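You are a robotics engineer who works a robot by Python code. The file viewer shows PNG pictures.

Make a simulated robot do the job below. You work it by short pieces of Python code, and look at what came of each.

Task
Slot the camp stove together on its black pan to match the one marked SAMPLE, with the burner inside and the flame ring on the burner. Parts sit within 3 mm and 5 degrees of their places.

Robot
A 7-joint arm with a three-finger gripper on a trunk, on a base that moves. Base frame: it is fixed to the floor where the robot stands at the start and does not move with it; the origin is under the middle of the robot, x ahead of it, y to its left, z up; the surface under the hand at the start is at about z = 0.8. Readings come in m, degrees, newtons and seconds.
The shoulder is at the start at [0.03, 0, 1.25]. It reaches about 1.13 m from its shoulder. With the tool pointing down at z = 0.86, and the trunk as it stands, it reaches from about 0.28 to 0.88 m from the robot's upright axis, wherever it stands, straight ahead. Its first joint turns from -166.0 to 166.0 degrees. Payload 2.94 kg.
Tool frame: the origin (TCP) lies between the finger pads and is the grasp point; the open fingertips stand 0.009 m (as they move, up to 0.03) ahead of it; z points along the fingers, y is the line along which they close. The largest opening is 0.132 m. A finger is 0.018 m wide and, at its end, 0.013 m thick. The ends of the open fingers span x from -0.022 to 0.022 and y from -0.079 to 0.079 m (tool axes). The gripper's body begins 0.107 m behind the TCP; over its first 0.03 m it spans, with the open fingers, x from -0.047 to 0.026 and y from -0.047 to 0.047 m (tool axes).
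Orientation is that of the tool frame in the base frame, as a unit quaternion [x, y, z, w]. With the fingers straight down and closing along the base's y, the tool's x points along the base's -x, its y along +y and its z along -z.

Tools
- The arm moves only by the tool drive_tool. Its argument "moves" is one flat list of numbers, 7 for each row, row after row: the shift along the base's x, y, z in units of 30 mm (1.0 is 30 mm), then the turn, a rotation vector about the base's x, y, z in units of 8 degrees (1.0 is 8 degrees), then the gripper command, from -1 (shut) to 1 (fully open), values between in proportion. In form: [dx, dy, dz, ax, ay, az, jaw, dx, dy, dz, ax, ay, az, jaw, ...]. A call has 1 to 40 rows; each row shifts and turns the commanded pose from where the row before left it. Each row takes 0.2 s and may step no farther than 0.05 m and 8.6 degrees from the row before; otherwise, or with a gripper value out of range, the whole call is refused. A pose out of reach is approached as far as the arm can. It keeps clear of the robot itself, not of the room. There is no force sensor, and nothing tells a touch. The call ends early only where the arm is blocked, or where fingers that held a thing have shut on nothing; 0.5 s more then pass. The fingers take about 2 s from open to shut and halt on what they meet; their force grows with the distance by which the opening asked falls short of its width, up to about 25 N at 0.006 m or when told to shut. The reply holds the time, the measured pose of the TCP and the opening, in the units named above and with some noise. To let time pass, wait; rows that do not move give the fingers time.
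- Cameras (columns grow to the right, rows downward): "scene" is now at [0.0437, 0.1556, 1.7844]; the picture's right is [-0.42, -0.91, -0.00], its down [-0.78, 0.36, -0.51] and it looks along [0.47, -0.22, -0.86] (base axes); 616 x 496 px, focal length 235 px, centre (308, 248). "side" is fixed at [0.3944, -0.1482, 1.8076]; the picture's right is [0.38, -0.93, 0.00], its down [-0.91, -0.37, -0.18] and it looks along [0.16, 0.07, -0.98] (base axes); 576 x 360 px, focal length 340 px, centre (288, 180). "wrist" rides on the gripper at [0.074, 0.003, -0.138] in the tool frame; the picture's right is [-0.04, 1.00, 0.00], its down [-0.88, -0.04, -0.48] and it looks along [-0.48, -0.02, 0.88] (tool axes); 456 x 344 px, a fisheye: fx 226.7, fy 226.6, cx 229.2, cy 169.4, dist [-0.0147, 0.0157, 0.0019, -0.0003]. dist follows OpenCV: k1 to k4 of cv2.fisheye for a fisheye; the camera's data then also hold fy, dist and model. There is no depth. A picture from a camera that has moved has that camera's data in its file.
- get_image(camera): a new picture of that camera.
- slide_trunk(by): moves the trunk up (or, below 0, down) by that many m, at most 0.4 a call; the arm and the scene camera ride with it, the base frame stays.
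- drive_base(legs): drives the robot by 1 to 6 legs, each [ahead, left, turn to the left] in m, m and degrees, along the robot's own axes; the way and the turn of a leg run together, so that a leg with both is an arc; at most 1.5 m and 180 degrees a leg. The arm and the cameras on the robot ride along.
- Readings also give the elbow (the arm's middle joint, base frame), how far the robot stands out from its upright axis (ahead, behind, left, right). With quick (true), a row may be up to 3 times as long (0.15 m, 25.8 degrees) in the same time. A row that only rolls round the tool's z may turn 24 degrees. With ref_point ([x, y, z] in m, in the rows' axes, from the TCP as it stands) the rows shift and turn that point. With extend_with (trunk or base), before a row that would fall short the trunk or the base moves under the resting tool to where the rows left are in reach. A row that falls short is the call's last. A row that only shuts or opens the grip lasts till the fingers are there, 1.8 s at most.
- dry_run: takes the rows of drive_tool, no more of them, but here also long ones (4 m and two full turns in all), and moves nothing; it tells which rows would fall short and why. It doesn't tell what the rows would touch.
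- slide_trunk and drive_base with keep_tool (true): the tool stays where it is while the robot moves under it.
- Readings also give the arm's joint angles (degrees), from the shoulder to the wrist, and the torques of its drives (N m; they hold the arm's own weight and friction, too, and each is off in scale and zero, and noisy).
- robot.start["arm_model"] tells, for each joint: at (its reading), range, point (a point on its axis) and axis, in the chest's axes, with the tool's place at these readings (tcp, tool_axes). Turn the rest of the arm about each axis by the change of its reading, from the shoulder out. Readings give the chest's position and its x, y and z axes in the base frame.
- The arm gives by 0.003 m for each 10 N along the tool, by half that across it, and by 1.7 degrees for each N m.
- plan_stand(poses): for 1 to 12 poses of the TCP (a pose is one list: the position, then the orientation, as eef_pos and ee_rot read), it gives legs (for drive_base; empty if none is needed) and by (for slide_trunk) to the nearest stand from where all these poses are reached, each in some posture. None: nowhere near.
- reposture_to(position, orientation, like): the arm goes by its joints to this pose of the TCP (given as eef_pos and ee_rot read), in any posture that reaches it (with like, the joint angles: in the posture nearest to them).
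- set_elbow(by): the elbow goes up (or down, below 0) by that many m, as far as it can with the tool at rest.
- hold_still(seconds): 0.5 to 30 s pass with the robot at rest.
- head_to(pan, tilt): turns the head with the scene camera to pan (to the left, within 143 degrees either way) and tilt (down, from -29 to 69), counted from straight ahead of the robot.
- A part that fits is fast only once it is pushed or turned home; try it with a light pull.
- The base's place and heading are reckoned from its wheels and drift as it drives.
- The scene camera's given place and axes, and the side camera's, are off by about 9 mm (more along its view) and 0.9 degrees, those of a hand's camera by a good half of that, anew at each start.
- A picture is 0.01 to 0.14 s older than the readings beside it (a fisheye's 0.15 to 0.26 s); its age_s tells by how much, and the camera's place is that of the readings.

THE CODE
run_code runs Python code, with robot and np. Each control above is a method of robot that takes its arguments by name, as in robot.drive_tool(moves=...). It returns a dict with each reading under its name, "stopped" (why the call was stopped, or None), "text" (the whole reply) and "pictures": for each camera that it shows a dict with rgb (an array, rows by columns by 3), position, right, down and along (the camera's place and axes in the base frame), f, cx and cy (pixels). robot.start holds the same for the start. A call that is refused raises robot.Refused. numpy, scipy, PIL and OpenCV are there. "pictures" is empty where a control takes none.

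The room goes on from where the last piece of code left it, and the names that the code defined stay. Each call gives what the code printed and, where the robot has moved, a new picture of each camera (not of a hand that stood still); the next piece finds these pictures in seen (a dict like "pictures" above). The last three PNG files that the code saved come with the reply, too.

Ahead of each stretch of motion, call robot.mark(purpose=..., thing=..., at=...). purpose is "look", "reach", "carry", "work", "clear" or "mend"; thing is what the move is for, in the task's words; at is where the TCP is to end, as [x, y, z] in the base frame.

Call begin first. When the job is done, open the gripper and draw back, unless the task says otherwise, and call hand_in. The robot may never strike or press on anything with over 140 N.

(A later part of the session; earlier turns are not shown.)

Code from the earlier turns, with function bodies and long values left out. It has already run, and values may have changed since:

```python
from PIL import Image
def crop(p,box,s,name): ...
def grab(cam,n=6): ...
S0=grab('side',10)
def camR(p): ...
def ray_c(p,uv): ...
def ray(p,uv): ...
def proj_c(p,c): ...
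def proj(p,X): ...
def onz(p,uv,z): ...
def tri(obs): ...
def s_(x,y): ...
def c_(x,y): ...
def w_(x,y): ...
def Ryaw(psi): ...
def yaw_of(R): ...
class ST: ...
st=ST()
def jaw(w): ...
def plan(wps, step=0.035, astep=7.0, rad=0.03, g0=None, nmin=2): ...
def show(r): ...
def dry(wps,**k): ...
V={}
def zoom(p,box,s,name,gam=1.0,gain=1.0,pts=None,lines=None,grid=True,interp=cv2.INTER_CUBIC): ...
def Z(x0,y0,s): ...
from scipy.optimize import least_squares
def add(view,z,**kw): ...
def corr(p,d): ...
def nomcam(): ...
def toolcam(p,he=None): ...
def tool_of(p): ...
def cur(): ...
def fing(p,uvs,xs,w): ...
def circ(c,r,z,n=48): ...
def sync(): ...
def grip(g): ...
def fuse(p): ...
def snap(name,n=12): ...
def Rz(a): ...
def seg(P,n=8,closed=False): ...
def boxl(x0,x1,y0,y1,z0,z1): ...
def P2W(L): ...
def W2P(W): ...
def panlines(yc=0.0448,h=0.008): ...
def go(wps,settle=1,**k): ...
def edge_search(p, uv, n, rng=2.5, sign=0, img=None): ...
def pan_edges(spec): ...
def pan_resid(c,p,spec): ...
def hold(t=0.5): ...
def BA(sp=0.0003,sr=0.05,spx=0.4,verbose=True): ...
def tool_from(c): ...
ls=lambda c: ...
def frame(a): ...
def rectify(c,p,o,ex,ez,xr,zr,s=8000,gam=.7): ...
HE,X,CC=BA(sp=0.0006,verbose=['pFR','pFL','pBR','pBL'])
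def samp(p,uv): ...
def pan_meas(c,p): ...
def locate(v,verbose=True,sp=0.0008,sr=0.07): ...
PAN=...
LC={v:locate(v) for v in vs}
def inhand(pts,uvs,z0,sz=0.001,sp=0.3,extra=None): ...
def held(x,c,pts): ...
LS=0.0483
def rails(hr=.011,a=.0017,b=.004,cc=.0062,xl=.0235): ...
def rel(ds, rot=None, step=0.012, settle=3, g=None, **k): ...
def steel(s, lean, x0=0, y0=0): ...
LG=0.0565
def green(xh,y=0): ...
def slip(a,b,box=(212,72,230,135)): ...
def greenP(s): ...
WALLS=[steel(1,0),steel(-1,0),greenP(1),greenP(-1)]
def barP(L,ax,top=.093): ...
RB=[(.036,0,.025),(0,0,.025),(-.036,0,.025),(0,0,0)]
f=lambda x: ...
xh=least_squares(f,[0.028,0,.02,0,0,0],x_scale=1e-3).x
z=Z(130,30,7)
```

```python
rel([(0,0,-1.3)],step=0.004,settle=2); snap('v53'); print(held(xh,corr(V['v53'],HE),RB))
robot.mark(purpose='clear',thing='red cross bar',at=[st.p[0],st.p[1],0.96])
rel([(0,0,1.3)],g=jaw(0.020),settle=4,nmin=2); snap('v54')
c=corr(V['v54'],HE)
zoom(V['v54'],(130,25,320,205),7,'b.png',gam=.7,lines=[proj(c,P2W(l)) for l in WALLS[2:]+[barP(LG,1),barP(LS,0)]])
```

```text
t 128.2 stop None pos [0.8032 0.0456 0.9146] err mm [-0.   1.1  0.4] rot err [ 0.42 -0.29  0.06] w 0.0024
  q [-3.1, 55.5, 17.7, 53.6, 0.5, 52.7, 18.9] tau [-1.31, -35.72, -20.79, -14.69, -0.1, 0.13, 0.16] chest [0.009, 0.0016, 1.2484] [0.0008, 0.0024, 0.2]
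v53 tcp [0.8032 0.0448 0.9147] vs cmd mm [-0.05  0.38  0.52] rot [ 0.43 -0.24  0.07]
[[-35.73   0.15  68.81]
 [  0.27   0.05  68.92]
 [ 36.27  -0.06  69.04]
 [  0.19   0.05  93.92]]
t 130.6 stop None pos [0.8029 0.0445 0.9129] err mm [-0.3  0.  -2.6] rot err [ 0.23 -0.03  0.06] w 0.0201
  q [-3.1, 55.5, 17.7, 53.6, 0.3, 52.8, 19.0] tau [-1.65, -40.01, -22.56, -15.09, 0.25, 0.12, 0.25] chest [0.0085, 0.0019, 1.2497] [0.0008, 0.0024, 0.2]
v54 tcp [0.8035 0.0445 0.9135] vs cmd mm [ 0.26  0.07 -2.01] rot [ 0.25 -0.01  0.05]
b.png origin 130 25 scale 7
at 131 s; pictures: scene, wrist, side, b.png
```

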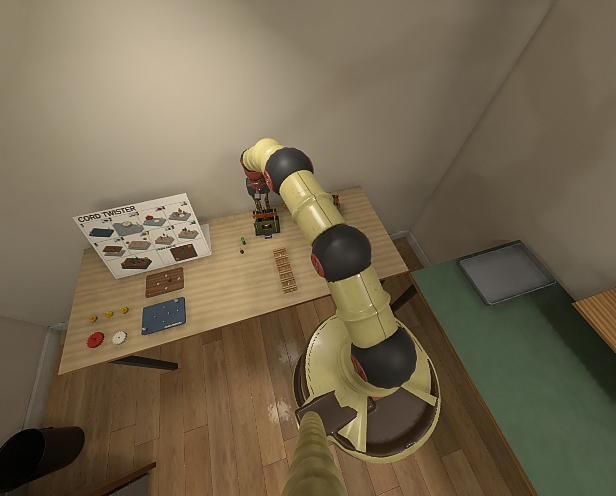

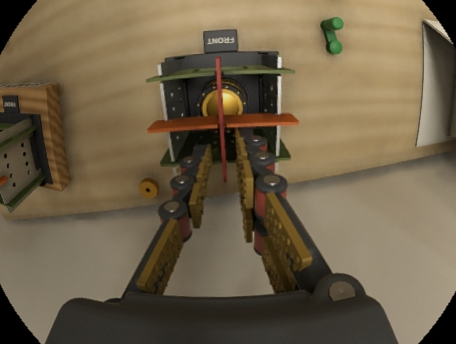

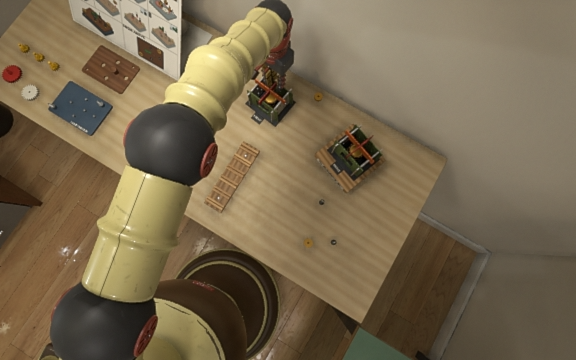

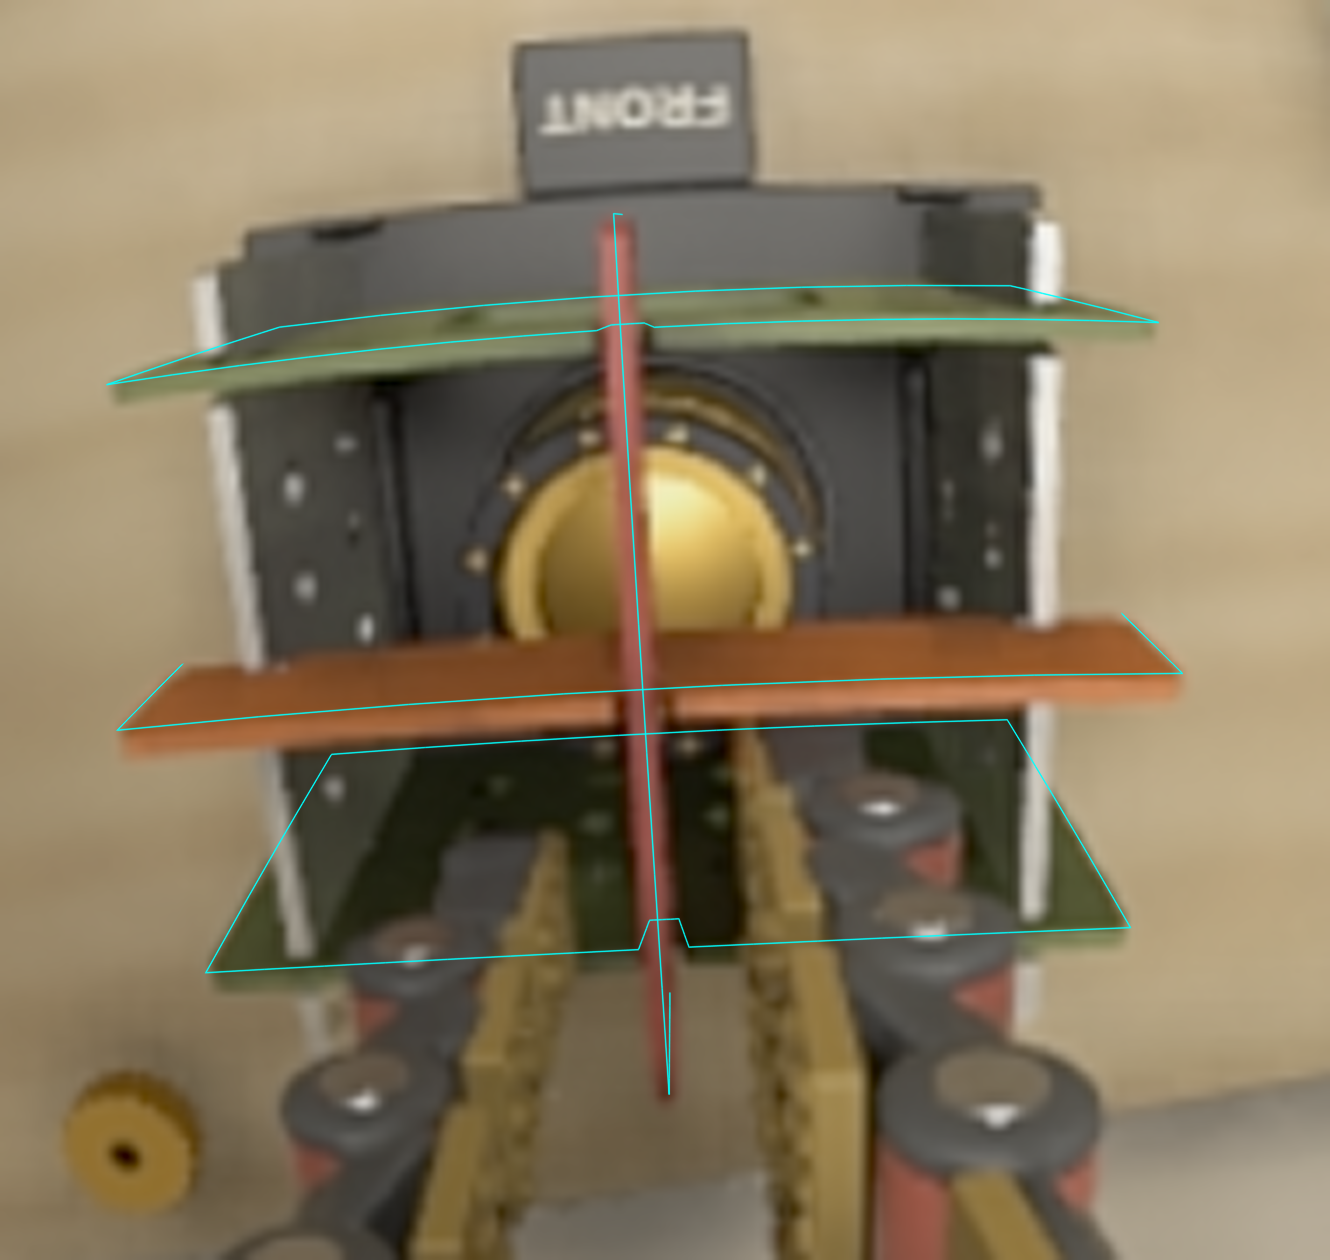

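```python
robot.mark(purpose='clear',thing='camp stove',at=[0.635,0.06,0.975])
p=st.p.copy()
go([((p[0],p[1],0.945),None,None),((p[0],p[1],0.98),None,jaw(0.06)),((0.635,0.06,0.975),None,1.0)],rad=0.03,settle=4); snap('v55',20); LC['v55']=locate('v55')
ALL=WALLS+[barP(LG,1),barP(LS,0)]
u=proj(LC['v55'],P2W([0,0,.05]))[0].astype(int); box=(u[0]-62,u[1]-70,u[0]+62,u[1]+60)
zoom(V['v55'],box,9,'a.png',gam=.7)
zoom(V['v55'],box,9,'b.png',gam=.7,lines=[proj(LC['v55'],P2W(l)) for l in ALL[3:]]+[proj(LC['v55'],P2W(l[l[:,2]>.079])) for l in ALL[:3]])
S2=grab('side',8); C2=grab('scene',8)
Image.fromarray(np.hstack([zoom(S0,(170,60,410,260),3,None),zoom(S2,(170,60,410,260),3,None)])).save('c.png')
```

```text
t 133.3 stop None pos [0.6354 0.0609 0.9744] err mm [ 0.4  0.9 -0.6] rot err [-0.02 -0.11  0.06] w 0.1316
  q [-5.6, 26.1, 30.0, 84.7, 0.0, 38.7, 21.7] tau [-1.98, -29.59, -20.61, -13.41, 0.3, 0.17, 0.28] chest [0.0064, 0.0022, 1.2491] [0.0008, 0.0024, 0.2]
v55 tcp [0.6346 0.0609 0.9746] vs cmd mm [-0.41  0.88 -0.37] rot [ 0.03 -0.09  0.06]
v55 n 41 rms 0.26 tool in pan mm [-137.98  -31.39  173.59] rot [ 0.04 -0.1  -0.14] corr mm [ 0.37 -0.31  0.5 ]
a.png origin 189 140 scale 9
b.png origin 189 140 scale 9
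at 133 s; pictures: scene, wrist, side, a.png, b.png, c.png
```

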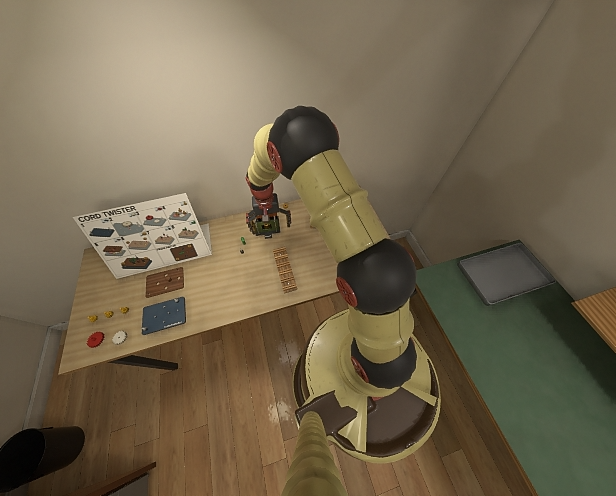

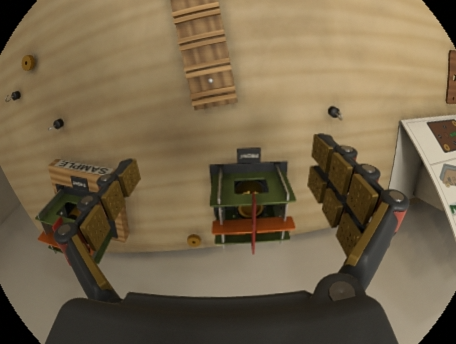

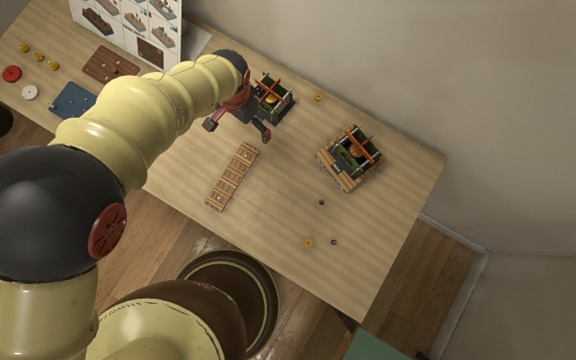

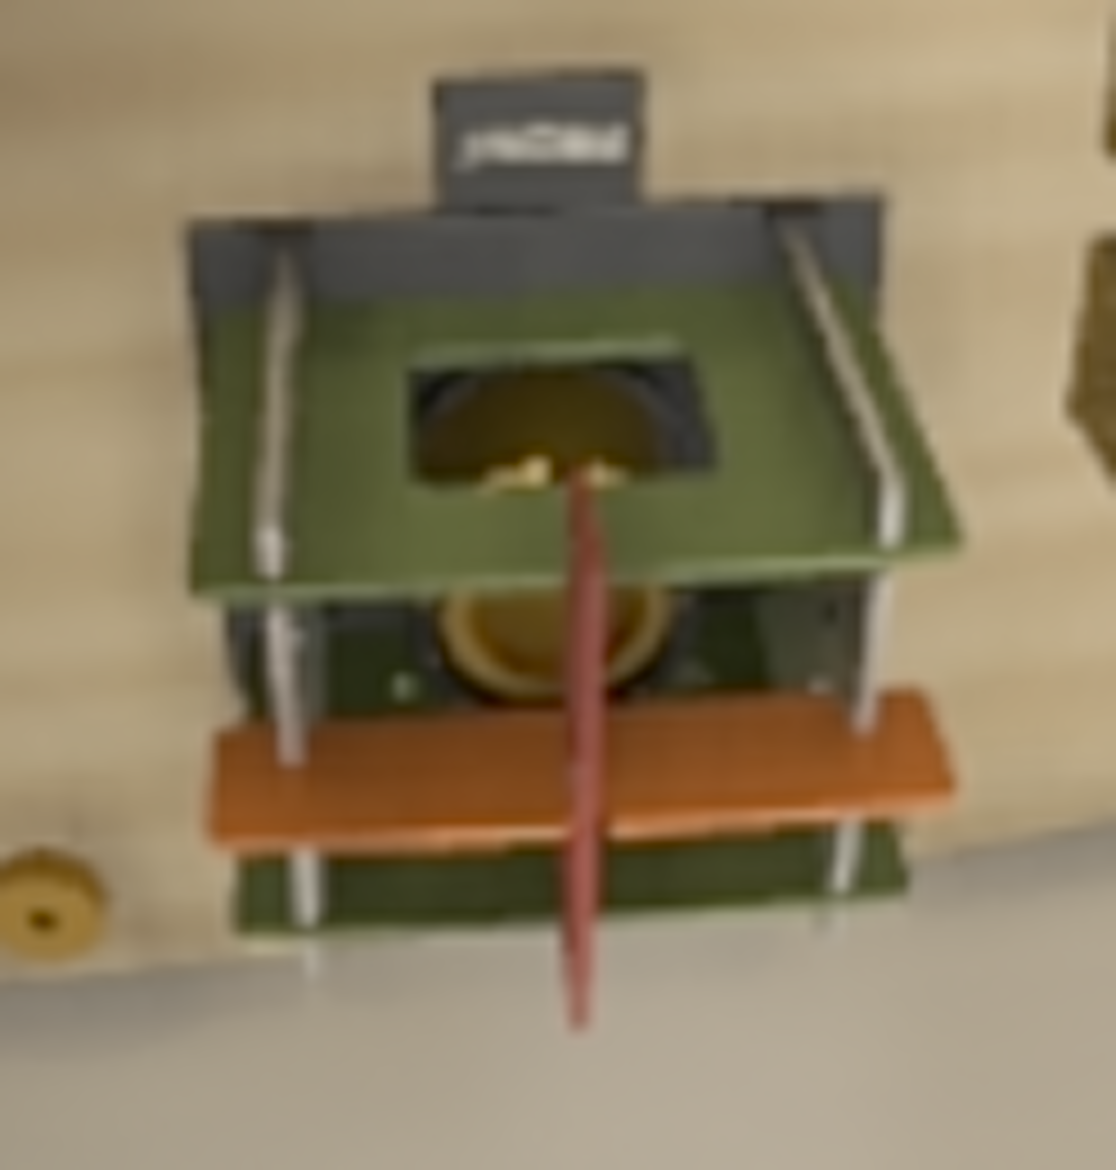

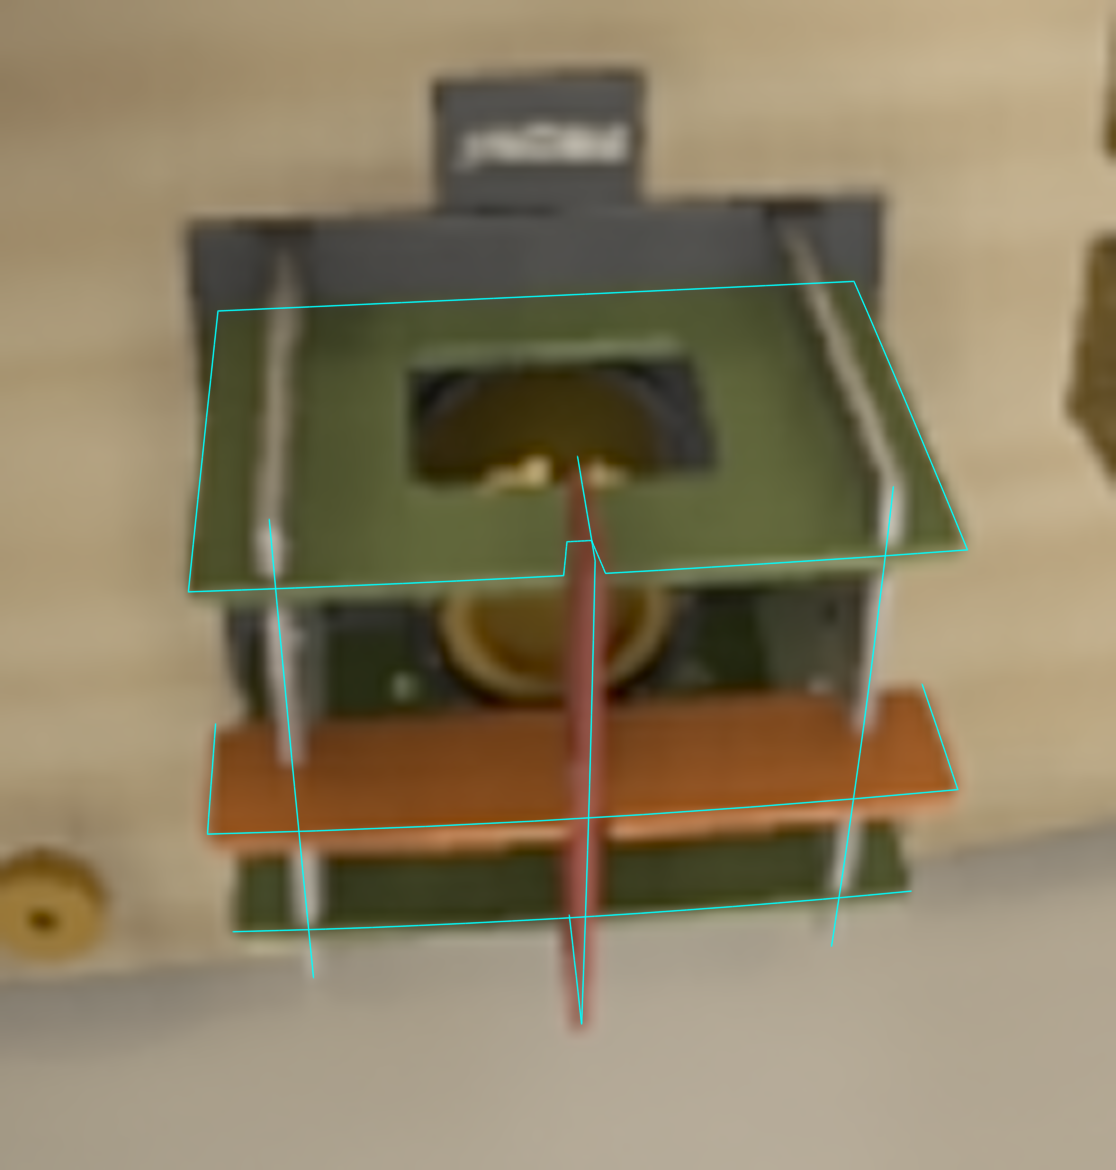

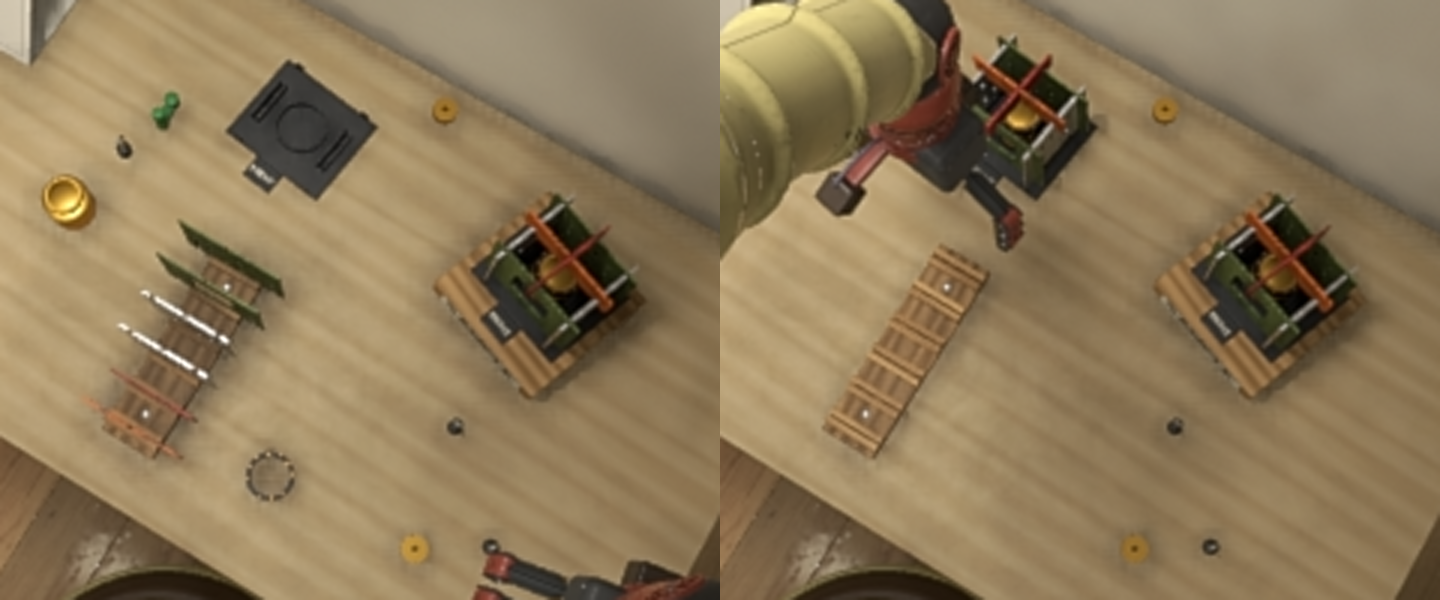

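```python
za=Z(130,25,7); zb=Z(189,140,9); c54=corr(V['v54'],HE)
for nm,a,b,nom in(('orange R',(122,746),(209,846),(0,-56.5,93)),('orange L',(1182,686),(955,798),(0,56.5,93)),('red back',(666,1103),(579,1030),(48.3,0,93)),('front R',(112,395),(193,596),(-36,-56.5,80)),('front L',(1156,329),(962,550),(-36,56.5,80)),('back R',(214,985),(234,937),(36,-56.5,80)),('back L',(1126,936),(908,893),(36,56.5,80))):
    w,e=tri([(c54,za(*a)),(LC['v55'],zb(*b))]); print(nm,np.round(W2P(w)[0]*1e3-nom,1))
nomS=dict(sorR=(0,-.0565,.093),sorL=(0,.0565,.093),sredB=(.0483,0,.093),sredF=(-.0483,0,.093),sgFL=(-.036,.0565,.08),sgBL=(.036,.0565,.08),sgBR=(.036,-.0565,.08),sFR=(-.0525,-.0615,-.002),sFL=(-.0525,.0615,-.002))
N=np.array(list(nomS.values())); Wp=np.array([X[k] for k in nomS])
s=least_squares(lambda x:(N@Rz(x[3]).T+x[:3]-Wp).ravel(),[.71,-.245,.83,-28]); print('sample minus model mm',dict(zip(nomS,np.round(-s.fun.reshape(-1,3)*1e3,1).tolist())))
S2W=lambda l:l@Rz(s.x[3]).T+s.x[:3]
zoom(V['v1'],(165,130,290,260),8,'a.png',gam=.5,lines=[proj(CC['v1'],S2W(l)) for l in ALL[3:]+[circ((0,0),.022,.0465)]])
print('crank px',proj(c54,[X['gp1'],X['gp2']]))
zoom(V['v54'],(305,5,360,65),10,'b.png',pts=proj(c54,[X['gp1'],X['gp2']]))
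```

```text
orange R [1.8 0.3 0.7]
orange L [ 1.2 -0.2  0.6]
red back [ 0.7 -0.4  0.8]
front R [ 1.3  0.5 -0.4]
front L [ 0.9 -0.2 -1. ]
back R [ 2.5  0.2 -1.1]
back L [ 1.7 -0.1 -1.1]
sample minus model mm {'sorR': [0.5, 0.3, 0.3], 'sorL': [0.8, -0.0, 0.2], 'sredB': [-0.2, 0.1, 0.7], 'sredF': [-0.5, 0.5, 0.5], 'sgFL': [-0.0, -0.4, -0.5], 'sgBL': [-0.8, 0.0, 0.2], 'sgBR': [-0.1, -0.4, -1.8], 'sFR': [0.2, -0.2, 0.3], 'sFL': [0.1, 0.0, 0.1]}
a.png origin 165 130 scale 8
crank px [[334.9561  46.241 ]
 [336.8741  22.0854]]
b.png origin 305 5 scale 10
at 133 s; pictures: a.png, b.png
```

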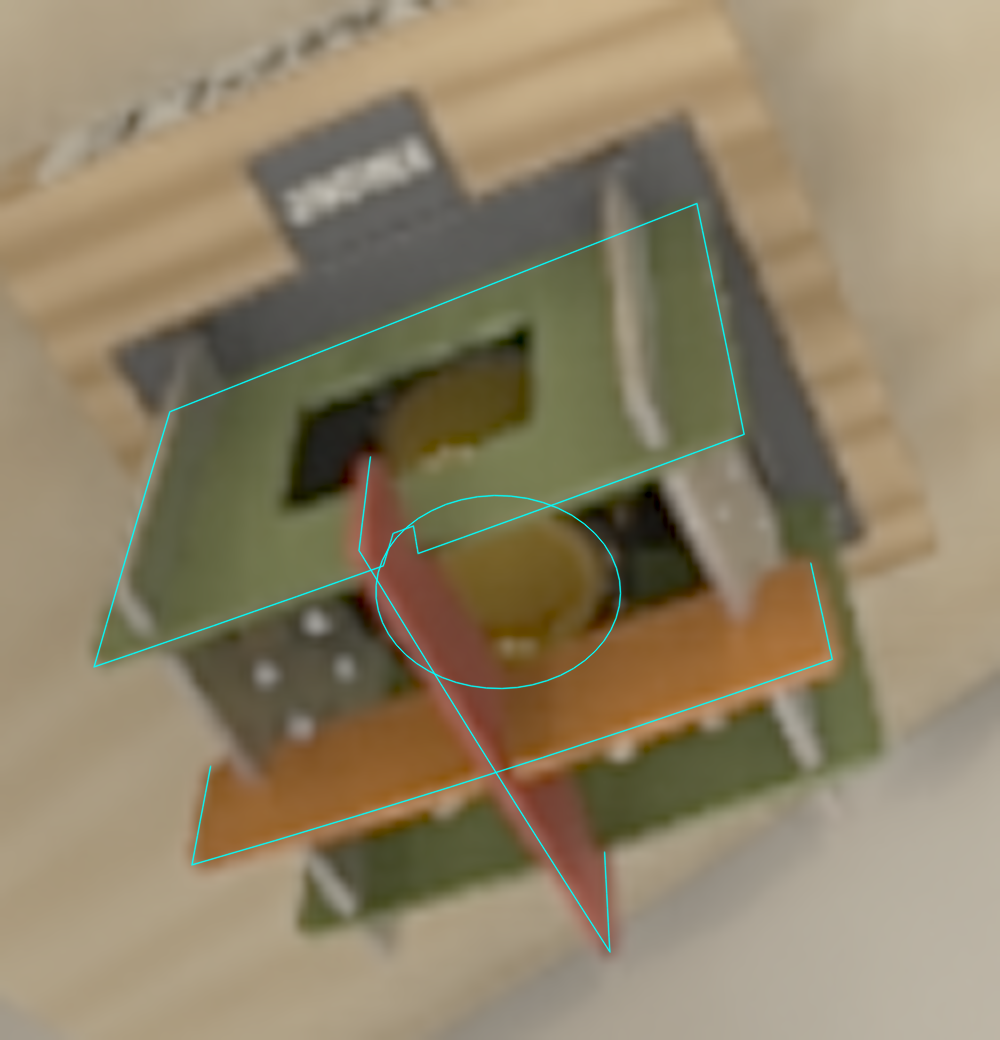

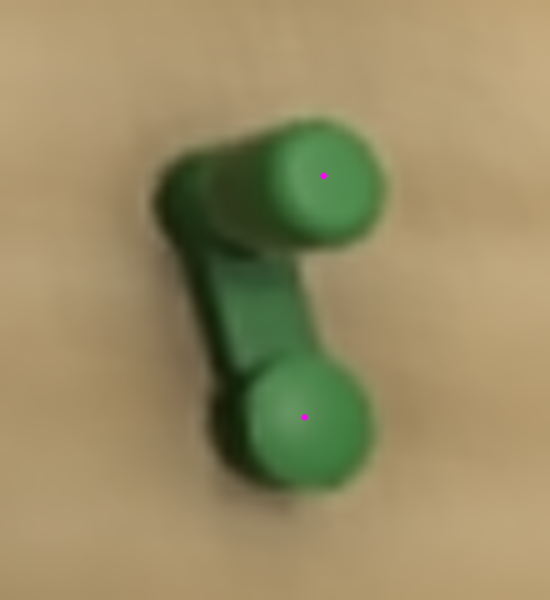

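Request:
hand_in()

```text
Handed in.
```

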